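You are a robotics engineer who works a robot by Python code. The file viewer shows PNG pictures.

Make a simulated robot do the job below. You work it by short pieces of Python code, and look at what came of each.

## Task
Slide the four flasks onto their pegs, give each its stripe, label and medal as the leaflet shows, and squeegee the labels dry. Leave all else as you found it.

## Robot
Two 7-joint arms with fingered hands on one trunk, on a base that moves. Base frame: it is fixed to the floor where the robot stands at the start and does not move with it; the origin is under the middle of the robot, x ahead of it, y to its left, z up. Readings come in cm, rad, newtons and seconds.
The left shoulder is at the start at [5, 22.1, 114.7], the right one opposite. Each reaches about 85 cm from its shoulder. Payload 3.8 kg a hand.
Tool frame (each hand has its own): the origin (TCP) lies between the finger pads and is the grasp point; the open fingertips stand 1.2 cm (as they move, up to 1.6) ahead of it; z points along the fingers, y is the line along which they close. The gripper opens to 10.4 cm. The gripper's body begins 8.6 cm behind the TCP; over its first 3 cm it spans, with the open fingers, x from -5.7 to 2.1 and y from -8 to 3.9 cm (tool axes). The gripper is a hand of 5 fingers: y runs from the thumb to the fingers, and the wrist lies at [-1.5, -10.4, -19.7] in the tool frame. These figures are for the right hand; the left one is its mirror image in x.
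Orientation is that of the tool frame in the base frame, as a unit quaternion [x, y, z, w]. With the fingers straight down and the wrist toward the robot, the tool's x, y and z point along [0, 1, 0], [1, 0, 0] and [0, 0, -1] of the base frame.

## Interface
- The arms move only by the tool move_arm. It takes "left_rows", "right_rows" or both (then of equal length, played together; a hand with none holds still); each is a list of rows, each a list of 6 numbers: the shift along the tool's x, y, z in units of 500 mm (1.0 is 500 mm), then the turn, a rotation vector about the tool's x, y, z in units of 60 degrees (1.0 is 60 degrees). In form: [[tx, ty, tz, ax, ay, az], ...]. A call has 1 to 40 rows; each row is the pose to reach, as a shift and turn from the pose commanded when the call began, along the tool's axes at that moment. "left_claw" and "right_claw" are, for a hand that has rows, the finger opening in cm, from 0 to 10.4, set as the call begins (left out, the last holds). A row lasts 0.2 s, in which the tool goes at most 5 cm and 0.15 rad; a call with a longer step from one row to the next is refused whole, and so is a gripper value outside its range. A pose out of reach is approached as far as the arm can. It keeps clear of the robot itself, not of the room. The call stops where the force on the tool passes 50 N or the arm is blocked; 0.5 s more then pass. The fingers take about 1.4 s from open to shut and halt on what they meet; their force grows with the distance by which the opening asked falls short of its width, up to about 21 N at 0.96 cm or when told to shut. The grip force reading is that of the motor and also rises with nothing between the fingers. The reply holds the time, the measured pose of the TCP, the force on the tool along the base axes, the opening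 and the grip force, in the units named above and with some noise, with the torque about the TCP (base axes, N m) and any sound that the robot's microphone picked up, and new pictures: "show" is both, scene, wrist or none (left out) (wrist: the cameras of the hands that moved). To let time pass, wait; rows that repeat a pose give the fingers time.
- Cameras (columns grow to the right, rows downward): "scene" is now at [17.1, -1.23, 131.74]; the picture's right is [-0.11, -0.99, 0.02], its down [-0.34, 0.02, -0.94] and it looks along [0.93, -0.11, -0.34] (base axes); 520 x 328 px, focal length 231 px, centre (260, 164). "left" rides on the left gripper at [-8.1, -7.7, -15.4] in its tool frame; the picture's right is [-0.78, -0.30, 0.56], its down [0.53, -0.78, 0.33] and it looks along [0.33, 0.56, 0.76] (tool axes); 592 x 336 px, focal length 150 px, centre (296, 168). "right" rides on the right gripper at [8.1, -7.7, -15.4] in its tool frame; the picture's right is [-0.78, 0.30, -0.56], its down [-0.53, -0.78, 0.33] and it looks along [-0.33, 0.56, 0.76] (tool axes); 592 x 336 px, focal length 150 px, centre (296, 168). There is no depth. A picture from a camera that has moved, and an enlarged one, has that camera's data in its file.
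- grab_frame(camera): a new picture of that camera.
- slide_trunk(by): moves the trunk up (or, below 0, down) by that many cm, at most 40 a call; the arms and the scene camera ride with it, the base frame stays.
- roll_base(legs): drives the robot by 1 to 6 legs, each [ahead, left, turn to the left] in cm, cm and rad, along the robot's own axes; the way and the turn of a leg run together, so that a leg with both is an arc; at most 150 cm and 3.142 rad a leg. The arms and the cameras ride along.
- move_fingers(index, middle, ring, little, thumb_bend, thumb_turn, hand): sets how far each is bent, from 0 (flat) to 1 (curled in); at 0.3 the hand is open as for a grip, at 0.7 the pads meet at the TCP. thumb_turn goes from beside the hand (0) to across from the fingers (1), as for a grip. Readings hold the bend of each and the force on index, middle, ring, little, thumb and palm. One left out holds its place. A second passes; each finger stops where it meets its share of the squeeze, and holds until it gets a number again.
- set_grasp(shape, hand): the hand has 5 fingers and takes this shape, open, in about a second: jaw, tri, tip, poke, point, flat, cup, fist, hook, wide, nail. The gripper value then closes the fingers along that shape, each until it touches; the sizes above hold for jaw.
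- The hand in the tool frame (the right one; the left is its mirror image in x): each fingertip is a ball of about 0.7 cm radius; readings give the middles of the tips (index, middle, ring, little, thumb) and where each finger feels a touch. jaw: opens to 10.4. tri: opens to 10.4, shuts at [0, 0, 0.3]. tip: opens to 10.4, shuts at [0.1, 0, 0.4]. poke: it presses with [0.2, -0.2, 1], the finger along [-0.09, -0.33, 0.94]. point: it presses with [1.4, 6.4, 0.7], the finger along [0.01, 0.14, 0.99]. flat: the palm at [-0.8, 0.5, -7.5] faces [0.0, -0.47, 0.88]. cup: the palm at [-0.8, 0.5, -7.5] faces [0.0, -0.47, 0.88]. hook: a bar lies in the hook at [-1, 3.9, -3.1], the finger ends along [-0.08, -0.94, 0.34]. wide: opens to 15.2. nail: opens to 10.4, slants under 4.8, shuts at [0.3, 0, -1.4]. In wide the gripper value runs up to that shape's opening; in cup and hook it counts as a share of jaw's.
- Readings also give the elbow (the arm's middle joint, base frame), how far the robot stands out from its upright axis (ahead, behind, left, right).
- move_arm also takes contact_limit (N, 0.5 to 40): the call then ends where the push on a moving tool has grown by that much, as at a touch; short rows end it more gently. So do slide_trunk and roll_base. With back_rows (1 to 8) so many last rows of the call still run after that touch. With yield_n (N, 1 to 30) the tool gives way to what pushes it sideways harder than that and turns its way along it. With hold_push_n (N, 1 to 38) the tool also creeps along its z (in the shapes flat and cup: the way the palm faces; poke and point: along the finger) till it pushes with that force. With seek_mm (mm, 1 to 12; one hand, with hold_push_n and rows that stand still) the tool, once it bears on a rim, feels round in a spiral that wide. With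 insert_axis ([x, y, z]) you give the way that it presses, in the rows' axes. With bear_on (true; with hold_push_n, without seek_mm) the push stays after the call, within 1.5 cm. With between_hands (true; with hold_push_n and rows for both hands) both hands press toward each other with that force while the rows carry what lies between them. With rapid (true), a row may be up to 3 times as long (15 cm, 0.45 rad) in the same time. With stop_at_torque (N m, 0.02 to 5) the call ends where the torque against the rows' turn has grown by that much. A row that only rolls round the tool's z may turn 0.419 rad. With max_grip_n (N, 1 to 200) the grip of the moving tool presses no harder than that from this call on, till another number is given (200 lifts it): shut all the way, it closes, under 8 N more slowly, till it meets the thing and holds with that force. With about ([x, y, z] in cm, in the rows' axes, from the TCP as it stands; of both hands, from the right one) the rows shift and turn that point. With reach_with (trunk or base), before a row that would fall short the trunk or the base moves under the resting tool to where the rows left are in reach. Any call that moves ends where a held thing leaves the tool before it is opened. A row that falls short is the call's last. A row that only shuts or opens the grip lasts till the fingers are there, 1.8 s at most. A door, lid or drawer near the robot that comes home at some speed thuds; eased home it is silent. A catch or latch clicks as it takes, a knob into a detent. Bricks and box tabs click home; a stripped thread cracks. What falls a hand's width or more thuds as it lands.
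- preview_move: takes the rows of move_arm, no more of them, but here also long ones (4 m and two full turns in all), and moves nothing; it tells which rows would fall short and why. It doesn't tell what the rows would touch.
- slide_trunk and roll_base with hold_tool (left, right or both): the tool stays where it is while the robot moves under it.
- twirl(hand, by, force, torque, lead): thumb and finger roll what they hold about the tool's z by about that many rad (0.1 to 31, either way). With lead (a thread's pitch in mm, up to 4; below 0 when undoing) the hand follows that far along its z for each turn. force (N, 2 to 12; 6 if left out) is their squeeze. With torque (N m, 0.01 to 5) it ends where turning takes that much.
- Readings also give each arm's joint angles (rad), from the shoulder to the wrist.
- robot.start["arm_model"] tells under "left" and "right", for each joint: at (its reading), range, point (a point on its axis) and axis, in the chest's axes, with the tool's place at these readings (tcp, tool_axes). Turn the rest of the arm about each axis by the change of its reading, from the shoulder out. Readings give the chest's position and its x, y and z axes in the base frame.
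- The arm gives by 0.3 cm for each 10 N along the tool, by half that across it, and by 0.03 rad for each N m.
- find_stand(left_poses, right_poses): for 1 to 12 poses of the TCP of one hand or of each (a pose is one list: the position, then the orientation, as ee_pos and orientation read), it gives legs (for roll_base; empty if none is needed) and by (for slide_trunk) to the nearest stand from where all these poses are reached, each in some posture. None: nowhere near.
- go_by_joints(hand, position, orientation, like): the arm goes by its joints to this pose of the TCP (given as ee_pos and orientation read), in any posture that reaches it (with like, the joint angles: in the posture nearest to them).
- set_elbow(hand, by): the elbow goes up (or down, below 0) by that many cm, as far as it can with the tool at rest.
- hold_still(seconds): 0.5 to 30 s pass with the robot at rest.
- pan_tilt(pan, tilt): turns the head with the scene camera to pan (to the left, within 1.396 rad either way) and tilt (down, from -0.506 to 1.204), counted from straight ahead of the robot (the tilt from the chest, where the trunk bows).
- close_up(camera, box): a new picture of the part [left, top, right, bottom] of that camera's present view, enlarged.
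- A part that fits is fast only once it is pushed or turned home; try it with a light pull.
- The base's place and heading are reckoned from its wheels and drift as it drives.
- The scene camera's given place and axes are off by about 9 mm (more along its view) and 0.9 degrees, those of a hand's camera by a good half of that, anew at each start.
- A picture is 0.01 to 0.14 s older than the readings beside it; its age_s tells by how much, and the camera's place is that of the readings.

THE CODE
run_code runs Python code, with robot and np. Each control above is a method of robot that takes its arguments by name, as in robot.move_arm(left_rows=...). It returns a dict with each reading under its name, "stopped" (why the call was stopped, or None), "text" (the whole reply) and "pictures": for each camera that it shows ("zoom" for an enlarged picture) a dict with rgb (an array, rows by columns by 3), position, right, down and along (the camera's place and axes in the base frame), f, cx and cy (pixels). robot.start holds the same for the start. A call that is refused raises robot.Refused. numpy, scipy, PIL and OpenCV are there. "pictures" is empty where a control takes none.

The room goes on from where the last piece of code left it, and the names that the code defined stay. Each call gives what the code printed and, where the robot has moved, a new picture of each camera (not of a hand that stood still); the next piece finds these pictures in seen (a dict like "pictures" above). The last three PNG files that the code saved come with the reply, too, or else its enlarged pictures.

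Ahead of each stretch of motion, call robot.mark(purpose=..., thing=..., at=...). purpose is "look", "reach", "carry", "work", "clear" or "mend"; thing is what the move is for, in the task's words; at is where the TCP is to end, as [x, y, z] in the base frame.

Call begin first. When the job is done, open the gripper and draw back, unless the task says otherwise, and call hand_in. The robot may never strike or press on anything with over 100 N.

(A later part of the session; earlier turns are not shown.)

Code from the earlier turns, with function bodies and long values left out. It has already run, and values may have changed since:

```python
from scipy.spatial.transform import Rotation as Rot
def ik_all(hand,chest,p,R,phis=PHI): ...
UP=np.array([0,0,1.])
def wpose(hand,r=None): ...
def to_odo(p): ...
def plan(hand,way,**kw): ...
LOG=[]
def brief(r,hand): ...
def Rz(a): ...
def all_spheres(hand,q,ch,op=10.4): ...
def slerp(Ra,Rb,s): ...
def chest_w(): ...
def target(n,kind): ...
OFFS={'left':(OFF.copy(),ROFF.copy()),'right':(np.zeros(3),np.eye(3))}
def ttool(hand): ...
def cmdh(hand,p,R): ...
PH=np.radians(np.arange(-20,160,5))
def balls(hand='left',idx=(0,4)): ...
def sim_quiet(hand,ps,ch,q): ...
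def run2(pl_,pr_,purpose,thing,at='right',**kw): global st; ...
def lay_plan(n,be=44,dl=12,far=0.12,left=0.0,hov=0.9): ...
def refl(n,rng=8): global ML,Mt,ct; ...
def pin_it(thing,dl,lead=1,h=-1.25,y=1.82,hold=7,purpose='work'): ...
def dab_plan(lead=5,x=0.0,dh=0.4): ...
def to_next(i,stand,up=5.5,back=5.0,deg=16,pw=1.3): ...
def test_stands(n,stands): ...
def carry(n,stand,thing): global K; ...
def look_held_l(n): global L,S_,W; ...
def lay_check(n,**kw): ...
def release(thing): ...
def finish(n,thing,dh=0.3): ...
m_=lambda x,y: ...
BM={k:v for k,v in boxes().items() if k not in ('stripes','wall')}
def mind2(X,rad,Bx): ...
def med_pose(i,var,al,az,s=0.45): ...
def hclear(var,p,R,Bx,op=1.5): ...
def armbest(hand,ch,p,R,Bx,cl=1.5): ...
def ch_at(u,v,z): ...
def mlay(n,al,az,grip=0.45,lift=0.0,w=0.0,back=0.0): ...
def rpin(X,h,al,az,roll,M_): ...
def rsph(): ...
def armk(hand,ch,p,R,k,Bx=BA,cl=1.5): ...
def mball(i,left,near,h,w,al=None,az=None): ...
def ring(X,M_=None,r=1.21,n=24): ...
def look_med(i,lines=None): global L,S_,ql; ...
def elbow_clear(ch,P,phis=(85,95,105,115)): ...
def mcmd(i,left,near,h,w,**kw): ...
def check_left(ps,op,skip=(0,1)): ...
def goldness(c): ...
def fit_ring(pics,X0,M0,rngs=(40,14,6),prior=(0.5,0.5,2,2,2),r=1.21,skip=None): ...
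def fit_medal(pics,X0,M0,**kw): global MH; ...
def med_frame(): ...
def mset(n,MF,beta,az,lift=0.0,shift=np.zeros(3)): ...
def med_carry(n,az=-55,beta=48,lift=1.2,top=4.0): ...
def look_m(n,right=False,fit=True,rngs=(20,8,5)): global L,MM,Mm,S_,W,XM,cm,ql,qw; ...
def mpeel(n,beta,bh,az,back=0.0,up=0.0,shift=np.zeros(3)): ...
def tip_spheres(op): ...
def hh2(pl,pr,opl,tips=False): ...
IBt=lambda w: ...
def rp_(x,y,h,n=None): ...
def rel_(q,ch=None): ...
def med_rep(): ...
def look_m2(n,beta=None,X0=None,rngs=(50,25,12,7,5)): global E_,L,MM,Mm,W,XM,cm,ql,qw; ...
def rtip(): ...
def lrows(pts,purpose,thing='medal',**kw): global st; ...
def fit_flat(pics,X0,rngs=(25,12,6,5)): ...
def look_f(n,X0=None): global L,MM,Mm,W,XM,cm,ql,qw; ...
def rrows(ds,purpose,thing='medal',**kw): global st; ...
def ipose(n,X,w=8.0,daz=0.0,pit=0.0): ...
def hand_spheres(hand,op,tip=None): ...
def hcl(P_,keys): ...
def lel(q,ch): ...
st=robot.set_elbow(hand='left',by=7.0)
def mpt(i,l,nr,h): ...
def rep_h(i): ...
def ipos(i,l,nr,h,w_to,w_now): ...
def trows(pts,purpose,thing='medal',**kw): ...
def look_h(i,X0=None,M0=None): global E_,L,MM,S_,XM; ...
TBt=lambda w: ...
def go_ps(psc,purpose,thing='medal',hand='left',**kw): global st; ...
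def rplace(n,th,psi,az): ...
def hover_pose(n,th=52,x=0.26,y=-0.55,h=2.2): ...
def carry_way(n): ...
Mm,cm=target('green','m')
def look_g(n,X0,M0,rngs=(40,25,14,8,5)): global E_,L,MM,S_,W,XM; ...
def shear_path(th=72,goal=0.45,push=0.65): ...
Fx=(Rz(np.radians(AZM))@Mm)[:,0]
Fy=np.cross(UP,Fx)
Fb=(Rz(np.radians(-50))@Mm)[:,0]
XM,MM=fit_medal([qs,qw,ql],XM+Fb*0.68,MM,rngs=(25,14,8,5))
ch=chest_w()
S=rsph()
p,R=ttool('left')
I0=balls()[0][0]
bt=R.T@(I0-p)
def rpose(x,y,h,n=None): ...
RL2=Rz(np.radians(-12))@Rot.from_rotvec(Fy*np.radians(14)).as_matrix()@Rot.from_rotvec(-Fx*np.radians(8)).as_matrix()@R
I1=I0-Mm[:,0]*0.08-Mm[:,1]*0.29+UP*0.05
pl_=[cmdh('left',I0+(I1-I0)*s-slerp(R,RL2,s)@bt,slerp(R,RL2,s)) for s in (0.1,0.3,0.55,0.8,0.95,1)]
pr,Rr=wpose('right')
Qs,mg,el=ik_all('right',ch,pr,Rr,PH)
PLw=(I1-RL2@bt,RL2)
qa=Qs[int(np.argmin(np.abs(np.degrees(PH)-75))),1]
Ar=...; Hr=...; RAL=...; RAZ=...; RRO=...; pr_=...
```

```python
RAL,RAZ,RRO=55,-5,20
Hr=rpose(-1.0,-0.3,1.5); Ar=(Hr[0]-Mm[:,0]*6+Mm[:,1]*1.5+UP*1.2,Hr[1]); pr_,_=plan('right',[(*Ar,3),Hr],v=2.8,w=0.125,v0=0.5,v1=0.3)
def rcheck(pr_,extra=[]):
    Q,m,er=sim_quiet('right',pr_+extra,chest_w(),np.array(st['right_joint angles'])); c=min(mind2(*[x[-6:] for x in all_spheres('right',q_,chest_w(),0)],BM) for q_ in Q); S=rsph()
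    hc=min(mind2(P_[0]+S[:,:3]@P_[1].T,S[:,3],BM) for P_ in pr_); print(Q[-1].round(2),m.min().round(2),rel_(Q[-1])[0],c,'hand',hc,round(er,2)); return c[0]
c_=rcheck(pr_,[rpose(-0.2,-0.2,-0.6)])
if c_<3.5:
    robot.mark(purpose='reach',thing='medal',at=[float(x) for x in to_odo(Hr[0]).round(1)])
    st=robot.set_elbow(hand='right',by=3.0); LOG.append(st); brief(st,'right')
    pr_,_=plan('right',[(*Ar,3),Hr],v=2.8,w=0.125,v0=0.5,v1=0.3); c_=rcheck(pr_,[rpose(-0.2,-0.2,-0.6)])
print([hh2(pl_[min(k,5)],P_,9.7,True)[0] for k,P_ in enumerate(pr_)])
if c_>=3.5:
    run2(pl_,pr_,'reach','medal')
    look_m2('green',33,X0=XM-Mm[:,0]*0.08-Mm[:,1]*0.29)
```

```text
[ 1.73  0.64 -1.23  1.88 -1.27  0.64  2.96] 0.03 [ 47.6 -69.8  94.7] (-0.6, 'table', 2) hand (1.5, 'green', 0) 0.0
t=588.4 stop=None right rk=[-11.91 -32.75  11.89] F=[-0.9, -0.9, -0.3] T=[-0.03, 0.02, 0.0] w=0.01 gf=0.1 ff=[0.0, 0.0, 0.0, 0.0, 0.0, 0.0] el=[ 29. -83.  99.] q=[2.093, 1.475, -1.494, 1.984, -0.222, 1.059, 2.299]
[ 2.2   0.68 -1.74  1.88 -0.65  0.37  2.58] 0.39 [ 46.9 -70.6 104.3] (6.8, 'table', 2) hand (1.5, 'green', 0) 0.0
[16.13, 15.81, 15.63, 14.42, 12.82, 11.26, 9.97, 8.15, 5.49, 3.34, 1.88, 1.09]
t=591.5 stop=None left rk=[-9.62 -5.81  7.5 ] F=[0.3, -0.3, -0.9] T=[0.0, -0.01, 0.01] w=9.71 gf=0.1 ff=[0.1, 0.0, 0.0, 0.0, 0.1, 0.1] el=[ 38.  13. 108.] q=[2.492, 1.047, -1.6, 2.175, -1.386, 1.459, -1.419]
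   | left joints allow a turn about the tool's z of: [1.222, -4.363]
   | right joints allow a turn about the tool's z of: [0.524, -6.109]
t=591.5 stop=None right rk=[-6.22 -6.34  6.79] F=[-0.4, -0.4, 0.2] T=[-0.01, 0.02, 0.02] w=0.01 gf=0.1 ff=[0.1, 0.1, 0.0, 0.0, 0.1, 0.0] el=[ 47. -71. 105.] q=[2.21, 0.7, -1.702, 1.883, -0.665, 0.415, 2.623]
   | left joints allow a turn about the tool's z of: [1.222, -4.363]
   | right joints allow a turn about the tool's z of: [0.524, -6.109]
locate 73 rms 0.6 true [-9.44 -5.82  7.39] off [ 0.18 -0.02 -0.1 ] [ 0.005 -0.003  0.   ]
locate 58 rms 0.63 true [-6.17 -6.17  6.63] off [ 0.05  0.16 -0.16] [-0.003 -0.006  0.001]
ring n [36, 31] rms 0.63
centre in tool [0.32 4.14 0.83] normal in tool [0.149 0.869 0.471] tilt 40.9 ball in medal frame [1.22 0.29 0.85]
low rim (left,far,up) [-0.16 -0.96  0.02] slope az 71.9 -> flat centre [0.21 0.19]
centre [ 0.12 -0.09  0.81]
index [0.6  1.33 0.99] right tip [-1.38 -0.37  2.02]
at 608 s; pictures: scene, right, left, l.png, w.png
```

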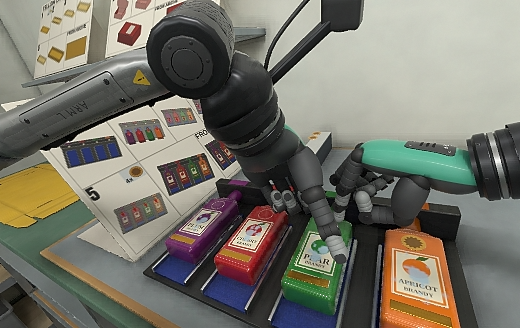

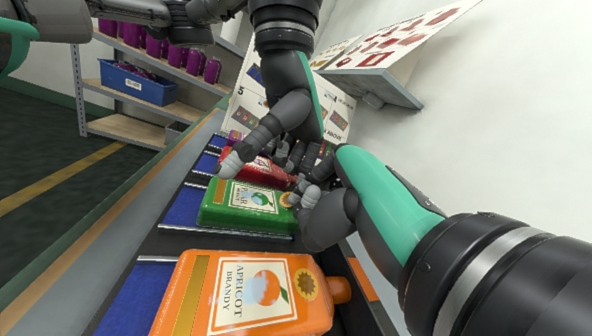

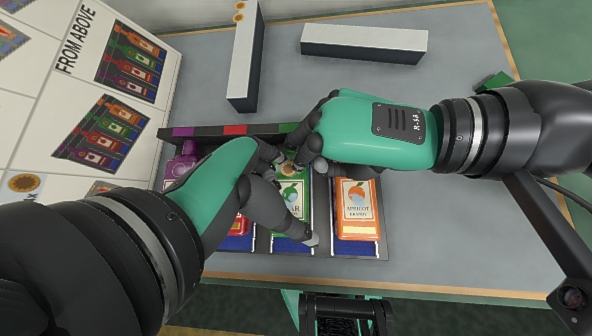

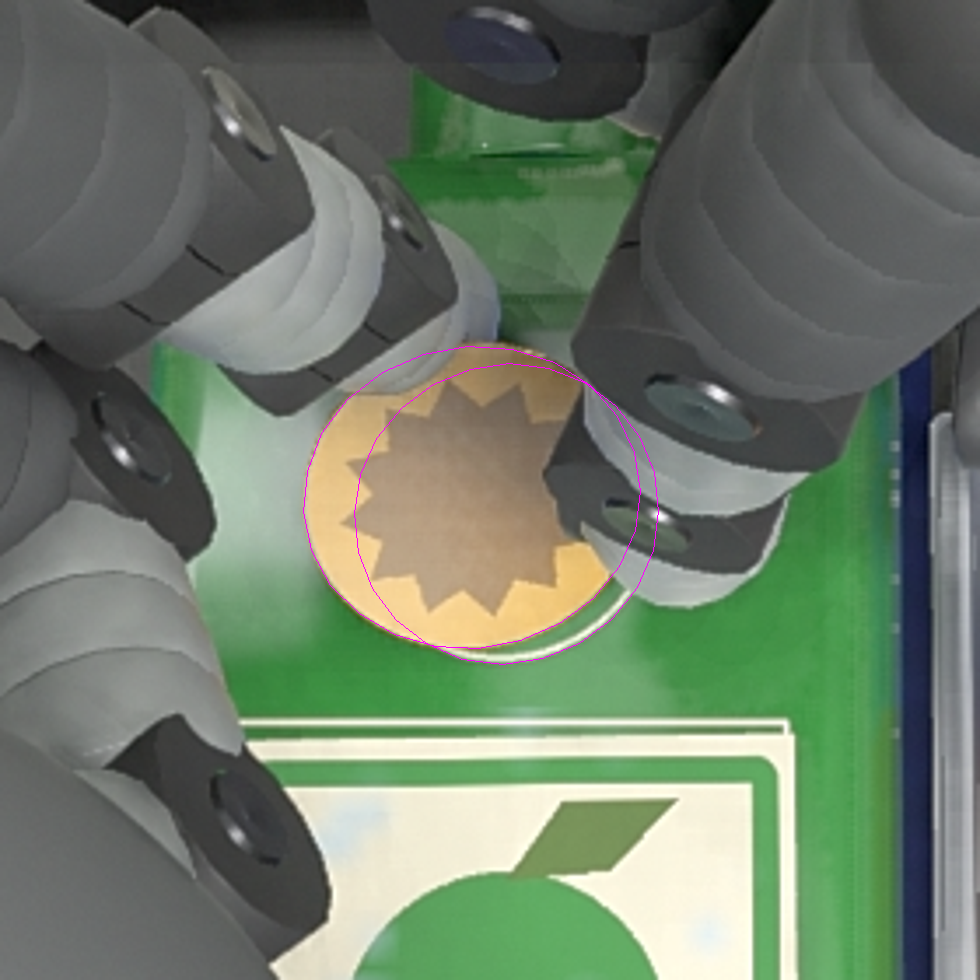

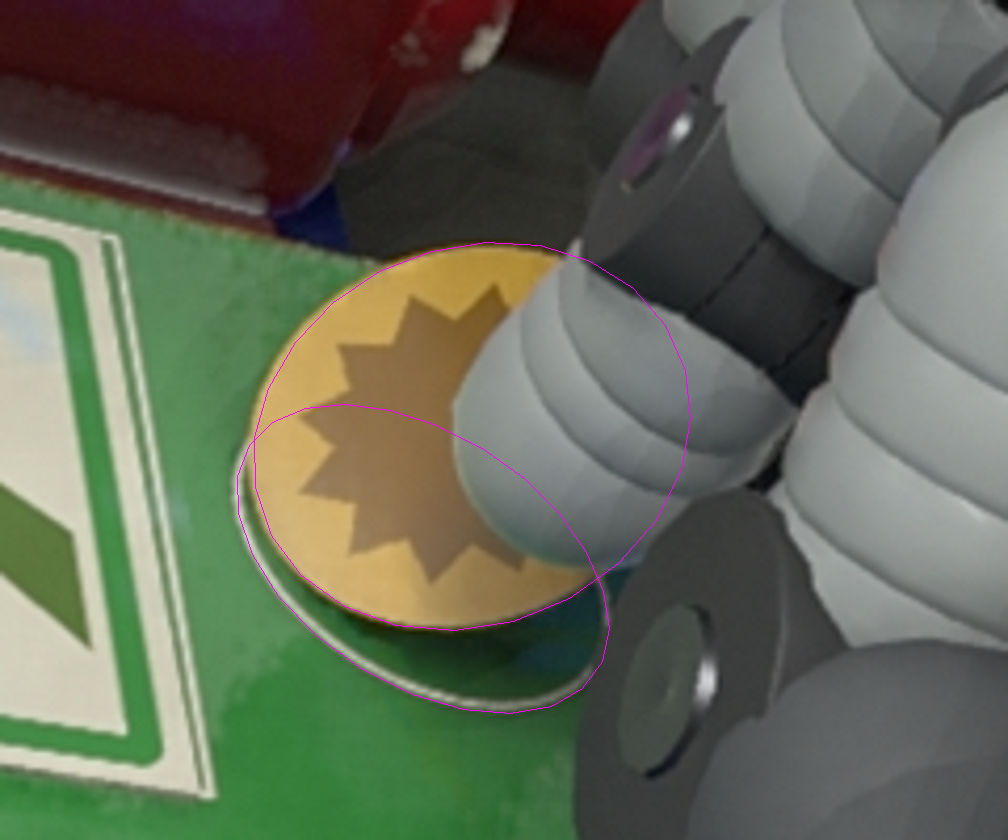

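```python
p,R=wpose('left'); dl=-Mm[:,0]*0.15-UP*0.1
pl_=[(p+dl*0.6,R),(p+dl,R)]
rim=cm+Mm[:,0]*-0.31+Mm[:,1]*-0.96; dr=Mm[:,0]*0.31+Mm[:,1]*0.95
pr,Rr=wpose('right'); T0=rtip()
pts=[T0+(rim+dr*0.55+UP*1.9-T0)*0.45,rim+dr*0.55+UP*1.85]+[rim+dr*x+UP*h for x,h in ((0.6,1.5),(0.7,1.27),(0.8,1.08),(0.84,0.97))]
pr_=[(pr+X-T0,Rr) for X in pts]
print([hh2(ttool('left'),(a+OFFS['right'][0],b),9.7,True)[0] for a,b in pr_])
run2(pl_,pr_,'work','medal')
look_m2('green',15,X0=cm+UP*0.3)
```

```text
[0.77, 0.14, 0.24, 0.16, 0.01, -0.05]
t=609.8 stop=None left rk=[-9.72 -5.96  7.31] F=[-0.3, -0.2, 0.3] T=[0.0, 0.0, -0.02] w=9.71 gf=0.1 ff=[0.0, 0.1, 0.0, 0.1, 0.1, 0.0] el=[ 38.  14. 108.] q=[2.491, 1.044, -1.602, 2.175, -1.388, 1.457, -1.415]
   | left joints allow a turn about the tool's z of: [1.222, -4.363]
   | right joints allow a turn about the tool's z of: [0.698, -5.934]
t=609.8 stop=None right rk=[-5.91 -4.99  5.58] F=[-0.3, -0.7, -0.4] T=[0.0, 0.0, 0.03] w=0.01 gf=0.1 ff=[0.0, 0.0, 0.1, 0.0, 0.0, 0.0] el=[ 48. -70. 105.] q=[2.192, 0.658, -1.716, 1.862, -0.674, 0.384, 2.618]
   | left joints allow a turn about the tool's z of: [1.222, -4.363]
   | right joints allow a turn about the tool's z of: [0.698, -5.934]
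locate 68 rms 0.54 true [-9.41 -5.95  7.33] off [0.31 0.01 0.03] [ 0.001 -0.004 -0.004]
locate 42 rms 0.74 true [-6.14 -5.31  5.75] off [-0.23 -0.32  0.17] [-0.    -0.003 -0.006]
ring n [35, 32] rms 0.43
centre in tool [0.71 4.06 1.72] normal in tool [0.36  0.355 0.863] tilt 1.2 ball in medal frame [ 1.85  0.55 -1.02]
low rim (left,far,up) [-0.99 -1.29 -0.17] slope az 44.5 -> flat centre [-0.13 -0.45]
centre [-0.13 -0.45 -0.14]
index [0.47 1.37 0.92] right tip [-0.24 -0.32  1.15]
at 626 s; pictures: scene, right, l.png, w.png
```

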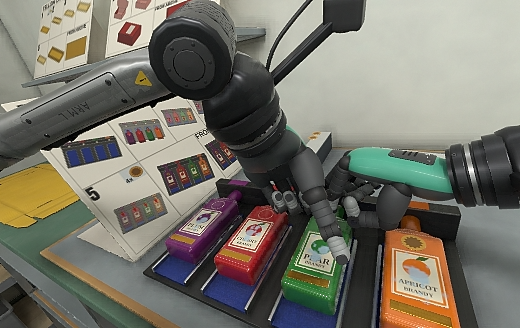

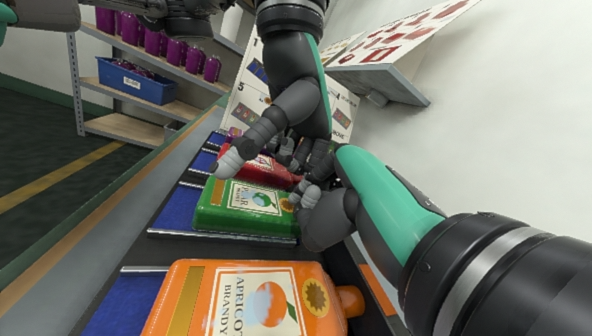

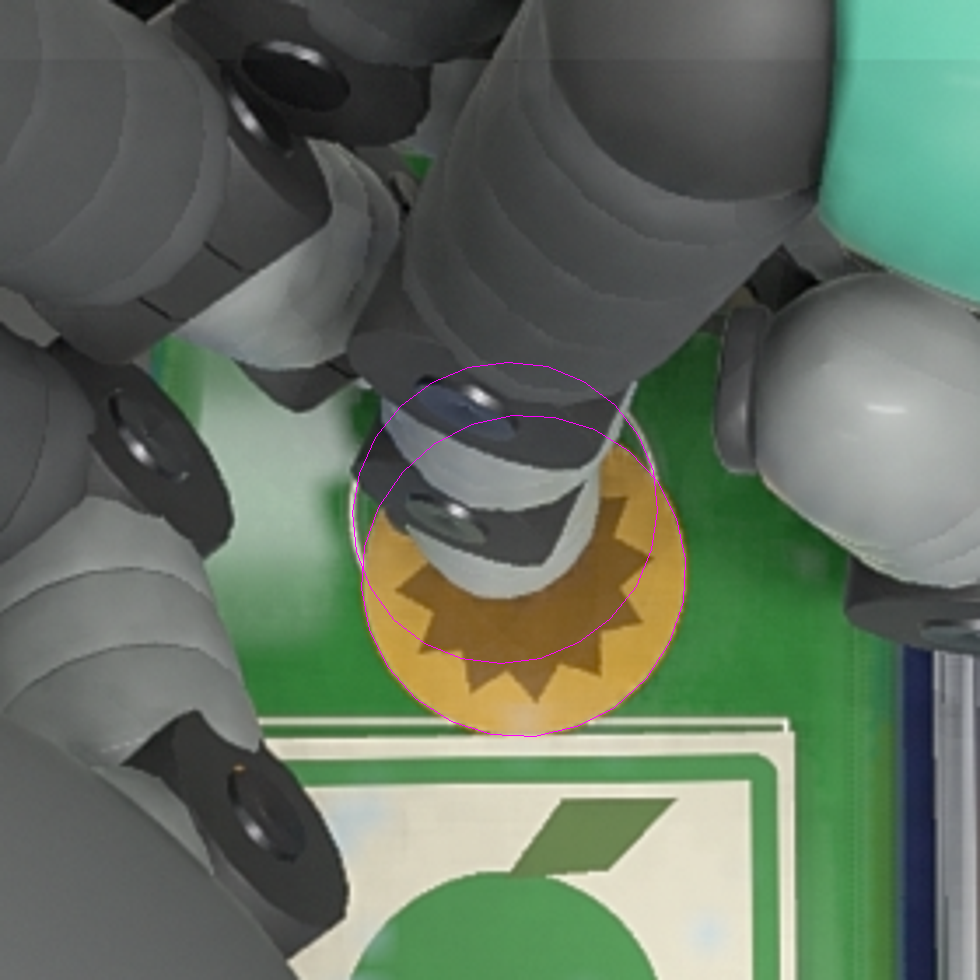

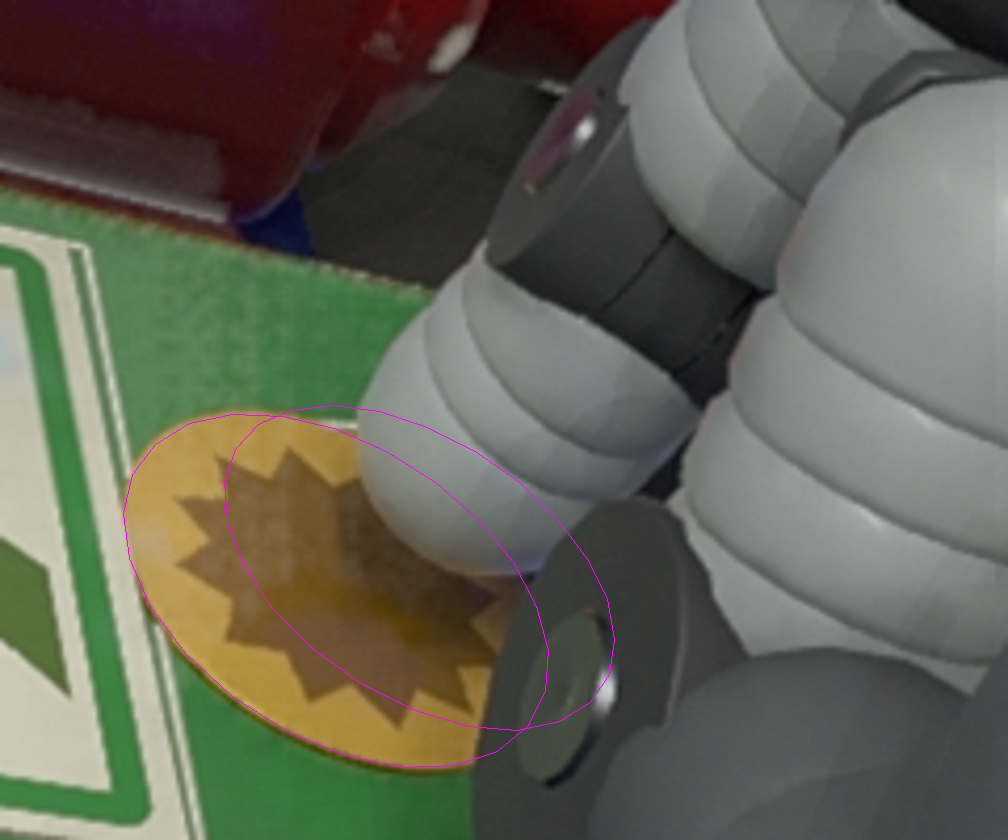

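```python
p,R=wpose('left'); Fb=(Rz(np.radians(-60))@Mm)[:,0]
pl_=[(p+Fb*a+UP*b,R) for a,b in ((0.5,0.4),(1.1,1.1),(1.5,1.8),(1.7,2.1))]
pr,Rr=wpose('right'); dd=Mm[:,0]*-0.05+Mm[:,1]*-0.4-UP*0.2
pr_=[(pr+dd*s,Rr) for s in (0.3,0.7,1)]
run2(pl_,pr_,'mend','medal',left_claw=9.0)
XM=cm+Mm[:,0]*-0.13+Mm[:,1]*-0.47+UP*0.03
look_f('green')
```

```text
t=627.2 stop=None left rk=[-8.19 -5.02  9.32] F=[0.4, 1.8, -2.4] T=[-0.02, 0.06, 0.07] w=9.41 gf=0.1 ff=[0.0, 0.0, 0.0, 0.1, 0.0, 0.0] el=[ 38.  13. 108.] q=[2.498, 1.023, -1.58, 2.087, -1.363, 1.492, -1.477]
   | left_touch: [[-0.69, 4.25, -1.08], -, -, -, -]
   | right_touch: [-, [-1.22, 3.82, -2.36], -, -, -]
   | left joints allow a turn about the tool's z of: [1.222, -4.189]
   | right joints allow a turn about the tool's z of: [0.698, -5.934]
t=627.2 stop=None right rk=[-6.14 -5.14  5.49] F=[0.2, -1.0, 2.1] T=[0.14, -0.05, -0.05] w=0.01 gf=0.0 ff=[0.0, 0.0, 0.0, 0.0, 0.0, 0.1] el=[ 47. -70. 105.] q=[2.203, 0.663, -1.726, 1.878, -0.682, 0.372, 2.625]
   | left_touch: [[-0.69, 4.25, -1.08], -, -, -, -]
   | right_touch: [-, [-1.22, 3.82, -2.36], -, -, -]
   | left joints allow a turn about the tool's z of: [1.222, -4.189]
   | right joints allow a turn about the tool's z of: [0.698, -5.934]
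locate 54 rms 0.76 true [-8.01 -5.04  9.17] off [ 0.18 -0.02 -0.15] [ 0.008 -0.003 -0.004]
locate 65 rms 0.55 true [-6.28 -5.1   5.47] off [-0.14  0.04 -0.02] [-0.    -0.003 -0.004]
ring n [31, 26] rms 0.6
flat medal (left,far,up) [-0.1  -0.49 -0.01] tilt 0.2
index [1.28 2.18 2.85] right tip [-0.26 -0.53  0.92]
at 627 s; pictures: scene, left, l.png, w.png
```

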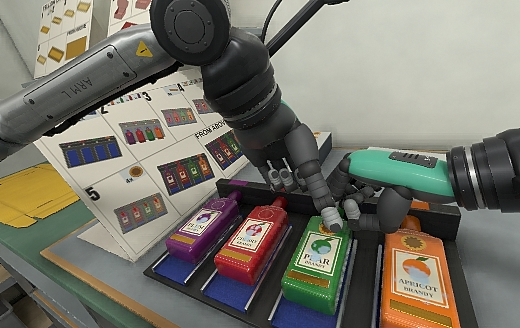

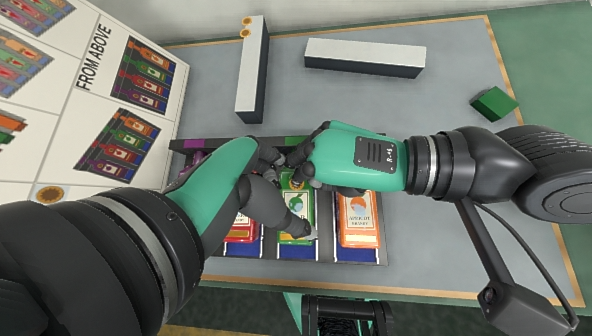

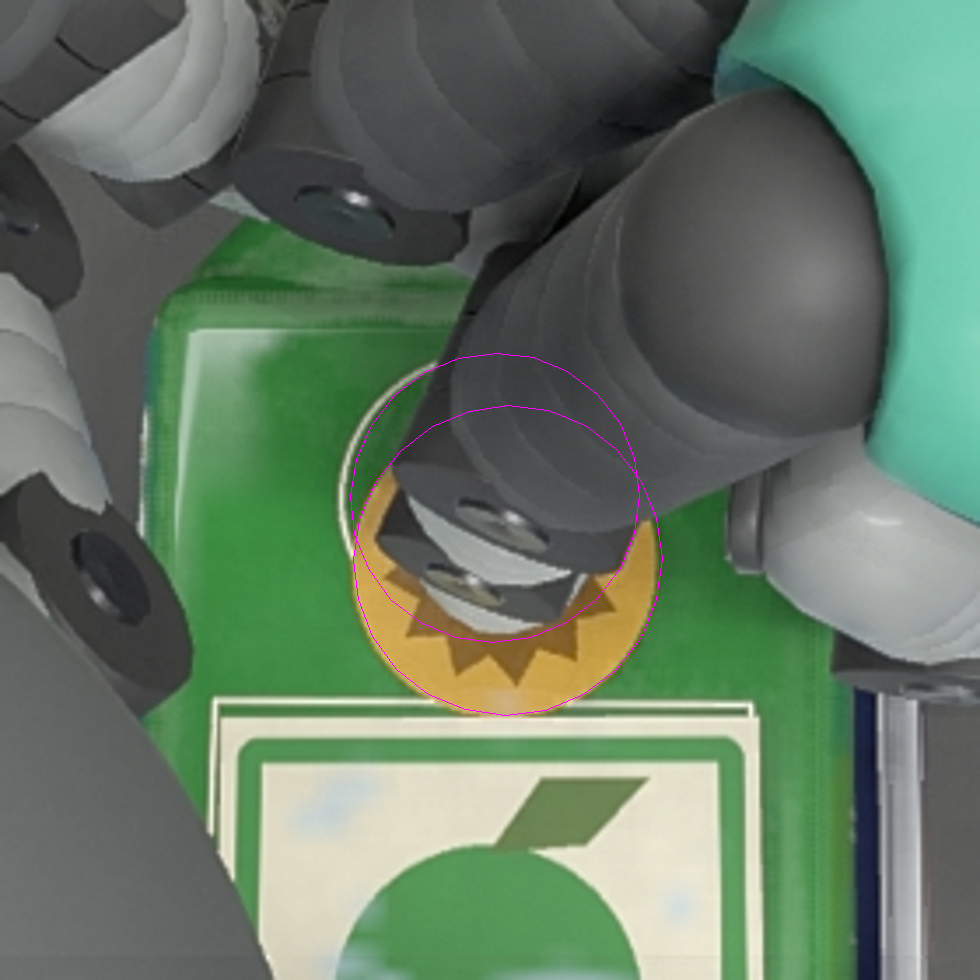

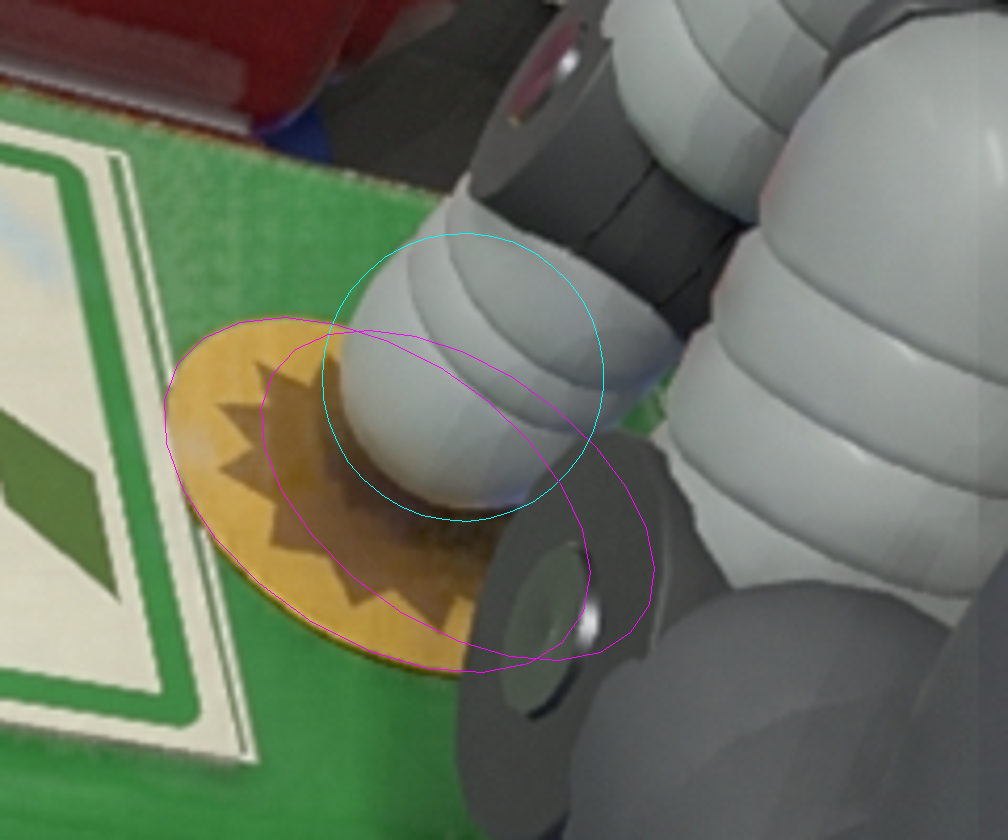

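```python
p,R=wpose('left'); pl_=[(p+Mm[:,0]*a+Mm[:,1]*b+UP*c,R) for a,b,c in ((0.6,-0.1,0),(1.4,-0.1,0.3),(2.0,-0.1,0.8),(2.2,-0.1,1.0))]
check_left(pl_,9)
pr,Rr=wpose('right'); pr_=[(pr+Mm[:,0]*a+Mm[:,1]*b+UP*c,Rr) for a,b,c in ((0,0,0),(0,0,0),(0,0,-0.08),(0,0,-0.15),(0.02,0.08,-0.17),(0.05,0.2,-0.17),(0.08,0.3,-0.17))]
run2(pl_,pr_,'mend','medal')
look_f('green',XM+Mm[:,1]*0.1)
```

```text
hand (4.6, 'rackwall', 0, 0) [-0.5  6.3 -3.6] arm (6.0, 'leaflet', 2) margins [0.46 1.44 0.99 0.42 1.5  0.49 1.46] err 0.0 end q [ 2.51  1.08 -1.57  2.08 -1.34  1.52 -1.54]
t=629.1 stop=None left rk=[-8.25 -2.9  10.3 ] F=[0.3, -0.2, -0.2] T=[0.02, 0.02, 0.0] w=8.9 gf=0.1 ff=[0.0, 0.0, 0.1, 0.1, 0.0, 0.0] el=[ 37.  15. 108.] q=[2.505, 1.079, -1.56, 2.079, -1.346, 1.525, -1.536]
   | left joints allow a turn about the tool's z of: [1.222, -2.094]
   | right joints allow a turn about the tool's z of: [0.698, -5.934]
t=629.1 stop=None right rk=[-6.03 -4.94  5.06] F=[0.0, -0.6, 0.5] T=[-0.01, 0.01, -0.01] w=0.01 gf=0.1 ff=[0.1, 0.1, 0.0, 0.0, 0.1, 0.0] el=[ 48. -70. 105.] q=[2.194, 0.654, -1.726, 1.866, -0.681, 0.375, 2.618]
   | left joints allow a turn about the tool's z of: [1.222, -2.094]
   | right joints allow a turn about the tool's z of: [0.698, -5.934]
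locate 53 rms 0.72 true [-8.08 -2.92 10.16] off [ 0.17 -0.02 -0.14] [ 0.008 -0.003 -0.005]
locate 74 rms 0.55 true [-5.99 -4.9   5.18] off [0.04 0.04 0.12] [-0.002 -0.001 -0.001]
ring n [32, 26] rms 0.44
flat medal (left,far,up) [-0.07 -0.35 -0.01] tilt 0.4
index [3.33 2.17 3.91] right tip [ 0.06 -0.15  0.63]
at 629 s; pictures: scene, left, l.png, w.png
```

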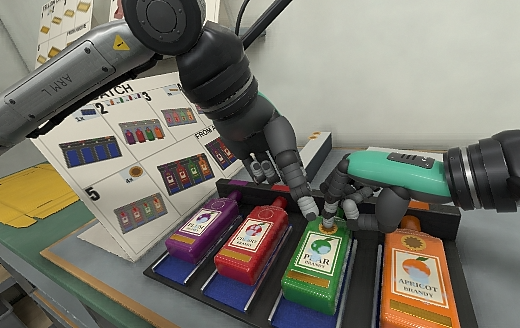

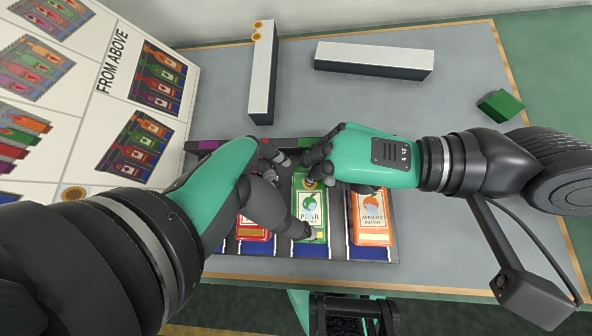

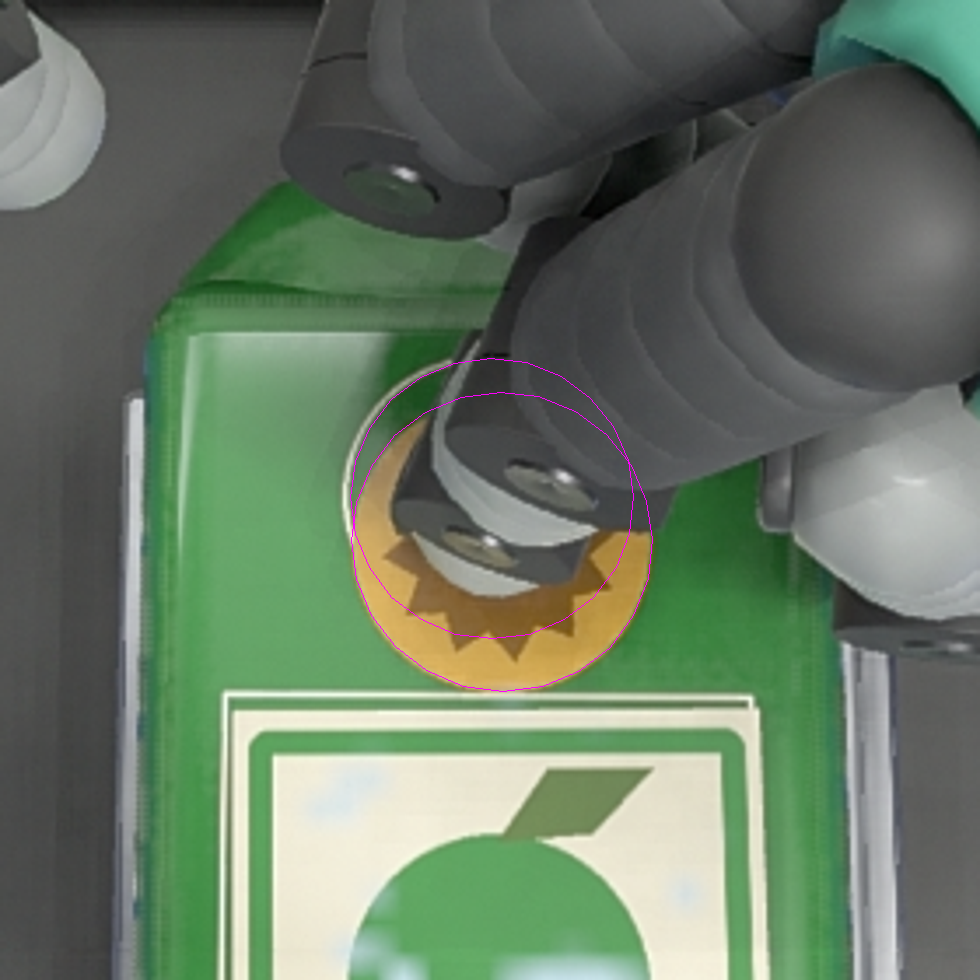

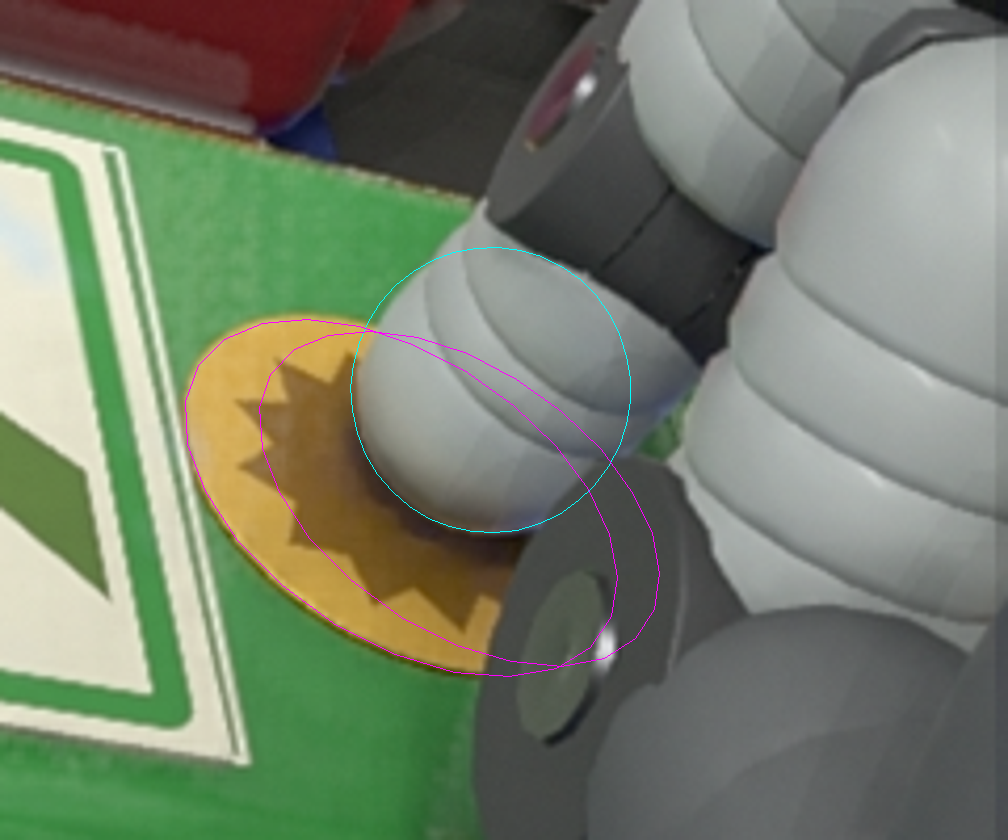

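```python
rrows([(0.02,0.07,-0.03),(0.05,0.17,-0.04),(0.08,0.28,-0.04),(0.1,0.36,-0.04)],'mend')
look_f('green',XM+Mm[:,1]*0.28)
```

```text
t=630.7 stop=None right rk=[-5.65 -4.87  5.24] F=[0.4, 0.6, 0.2] T=[-0.01, -0.05, -0.03] w=0.01 gf=0.0 ff=[0.2, 0.0, 0.0, 0.0, 0.1, 0.0] el=[ 47. -70. 104.] q=[2.189, 0.649, -1.721, 1.852, -0.677, 0.382, 2.611]
   | right joints allow a turn about the tool's z of: [0.698, -5.934]
locate 54 rms 0.73 true [-8.09 -2.9  10.17] off [ 0.18 -0.   -0.13] [ 0.007 -0.003 -0.005]
locate 81 rms 0.53 true [-5.7  -4.9   5.21] off [-0.05 -0.03 -0.02] [-0.    -0.001  0.002]
ring n [33, 31] rms 0.43
flat medal (left,far,up) [ 0.08 -0.25 -0.02] tilt 0.2
index [3.34 2.17 3.92] right tip [0.05 0.14 0.67]
at 631 s; pictures: scene, l.png, w.png
```

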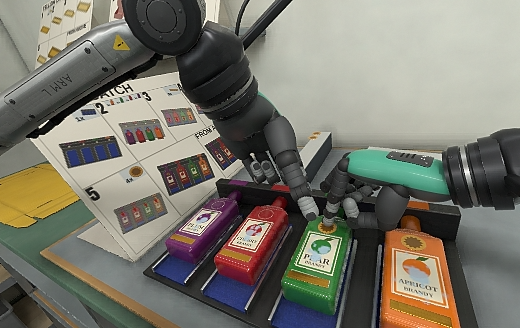

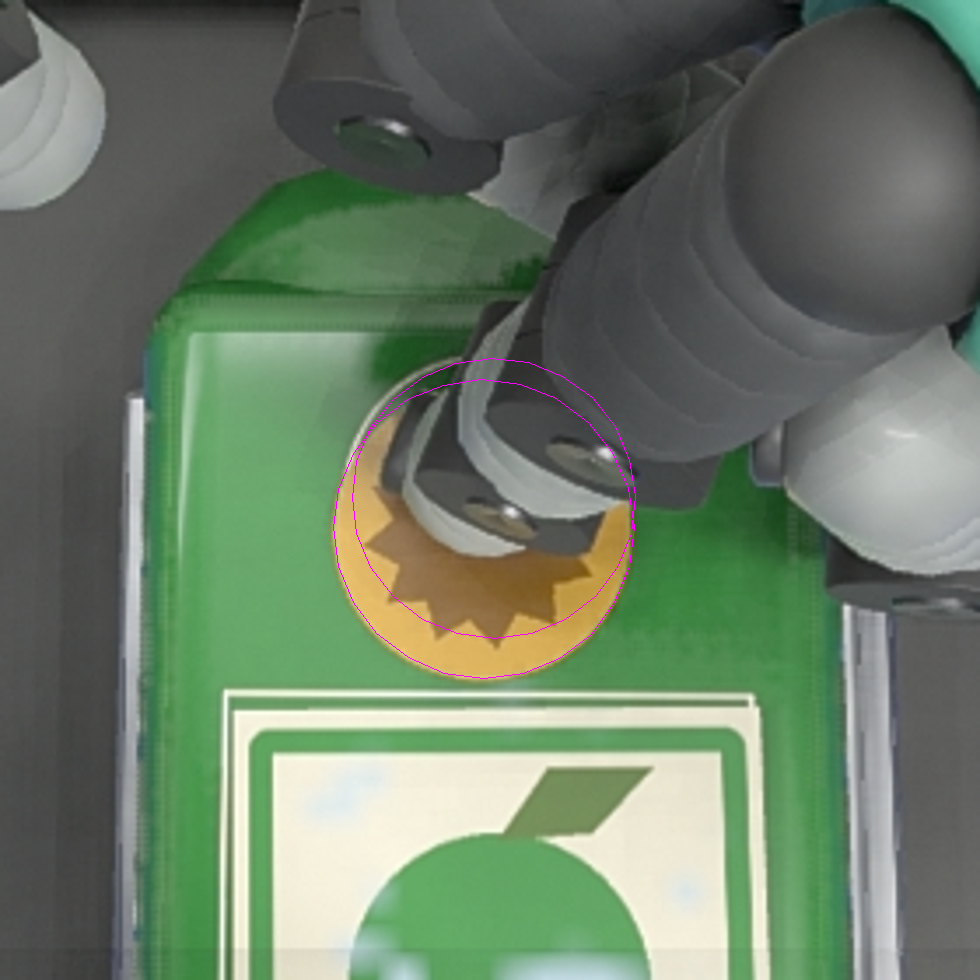

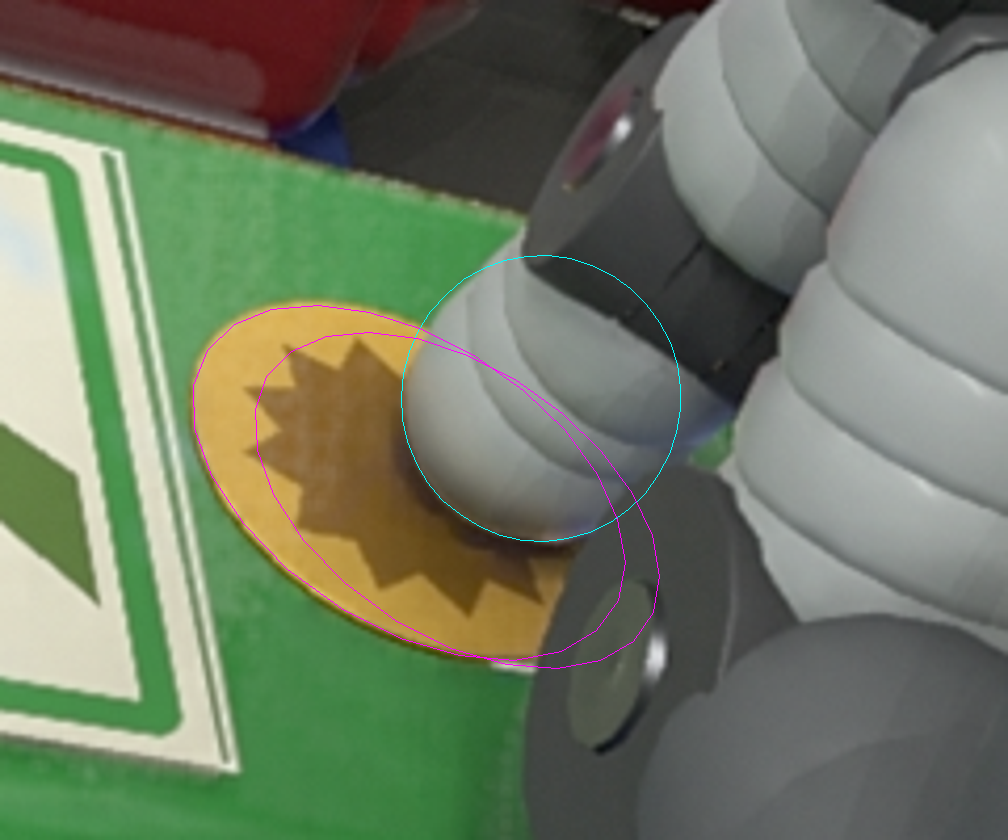

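```python
rrows([(0,0.03,-0.06),(-0.01,0.12,-0.07),(-0.03,0.22,-0.07),(-0.04,0.3,-0.07)],'mend')
look_f('green',XM+Mm[:,1]*0.2)
```

```text
t=631.7 stop=None right rk=[-5.31 -5.03  5.05] F=[-0.2, -0.5, 1.4] T=[-0.01, 0.02, -0.03] w=0.01 gf=0.1 ff=[1.1, 0.0, 0.1, 0.0, 0.0, 0.0] el=[ 48. -69. 104.] q=[2.178, 0.649, -1.714, 1.84, -0.674, 0.391, 2.599]
   | right_touch: [[0.11, -0.27, 0.8], -, -, -, -]
   | right joints allow a turn about the tool's z of: [0.698, -5.934]
locate 55 rms 0.7 true [-8.1  -2.9  10.18] off [ 0.18 -0.   -0.13] [ 0.008 -0.003 -0.005]
locate 66 rms 0.67 true [-5.45 -5.28  5.21] off [-0.14 -0.24  0.16] [ 0.001 -0.    -0.005]
ring n [33, 38] rms 0.7
flat medal (left,far,up) [ 0.04 -0.21 -0.1 ] tilt 0.4
index [3.34 2.15 3.93] right tip [-0.32  0.39  0.66]
at 632 s; pictures: scene, right, l.png, w.png
```

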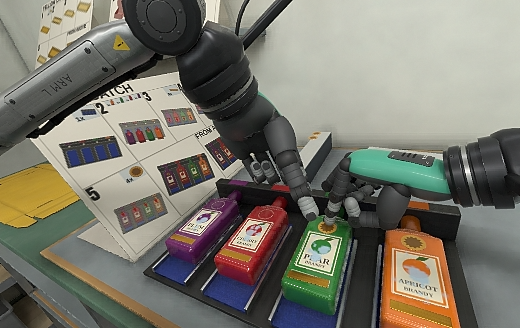

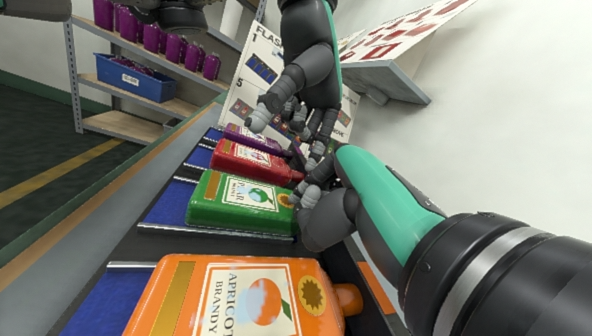

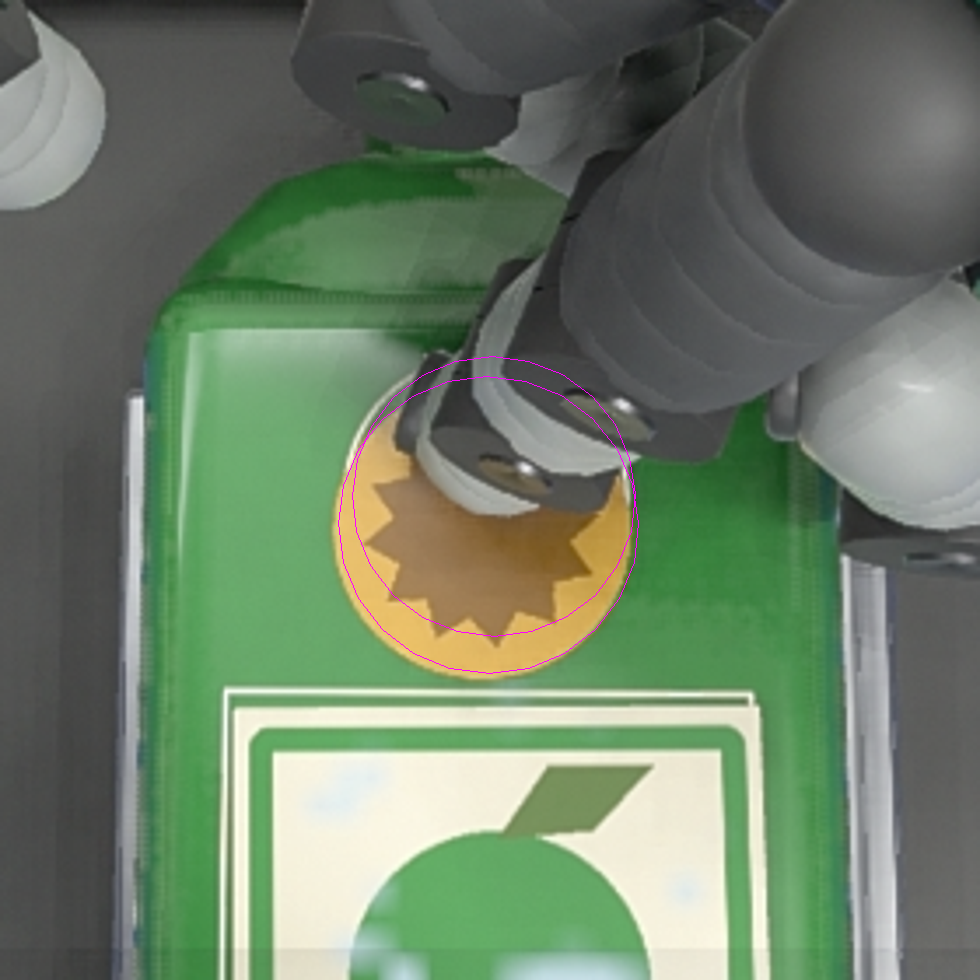

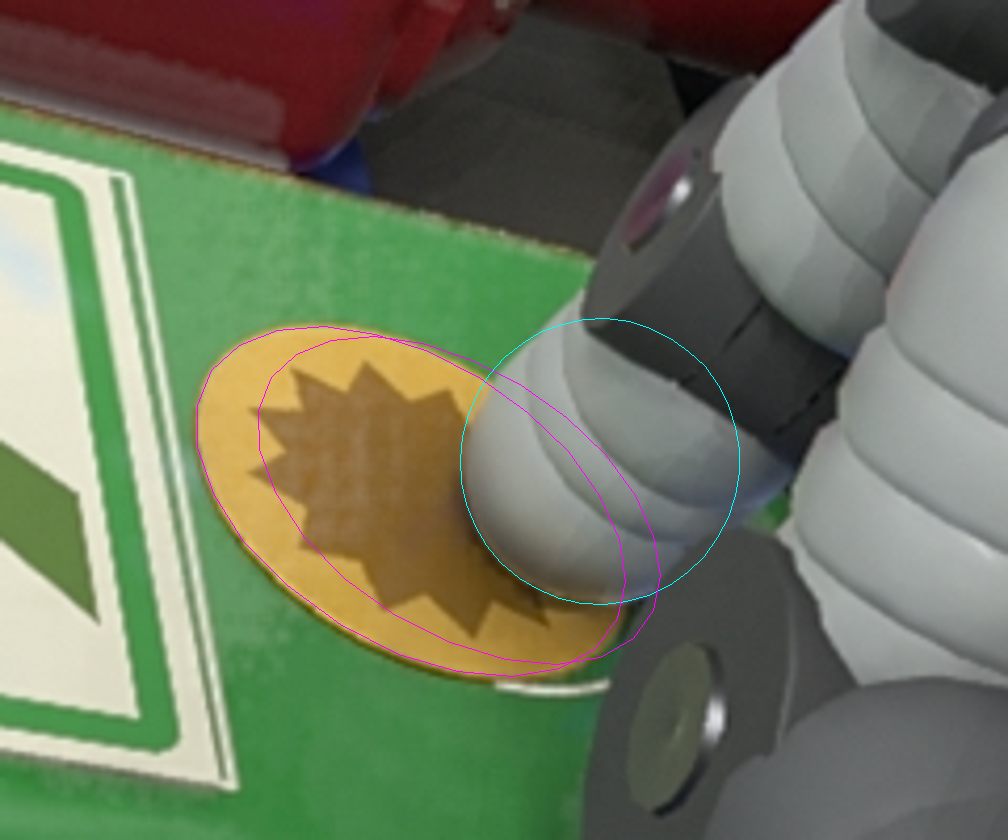

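```python
rrows([(0.03,-0.1,0.3),(0.12,-0.5,0.35),(0.15,-0.65,0.05),(0.15,-0.63,-0.35),(0.15,-0.6,-0.7),(0.15,-0.58,-0.9),(0.15,-0.58,-0.9),(0.15,-0.58,-0.9),(0.15,-0.58,-0.9)],'work')
print(st['right_fingertips'][0])
```

```text
t=634.0 stop=None right rk=[-6.06 -4.83  5.  ] F=[-0.7, -1.1, 11.0] T=[0.07, 0.05, 0.01] w=0.01 gf=0.1 ff=[11.8, 0.0, 0.0, 0.0, 0.0, 0.1] el=[ 48. -70. 104.] q=[2.182, 0.656, -1.724, 1.868, -0.679, 0.363, 2.604]
   | left_mean force: [-0.27, 0.06, -0.18]
   | right_mean force: [-1.55, -1.47, 11.39]
   | right_touch: [[-0.17, 0.25, 0.95], -, -, -, -]
   | right joints allow a turn about the tool's z of: [0.698, -5.934]
[0.17, 0.22, 0.37]
at 634 s; pictures: scene, right
```

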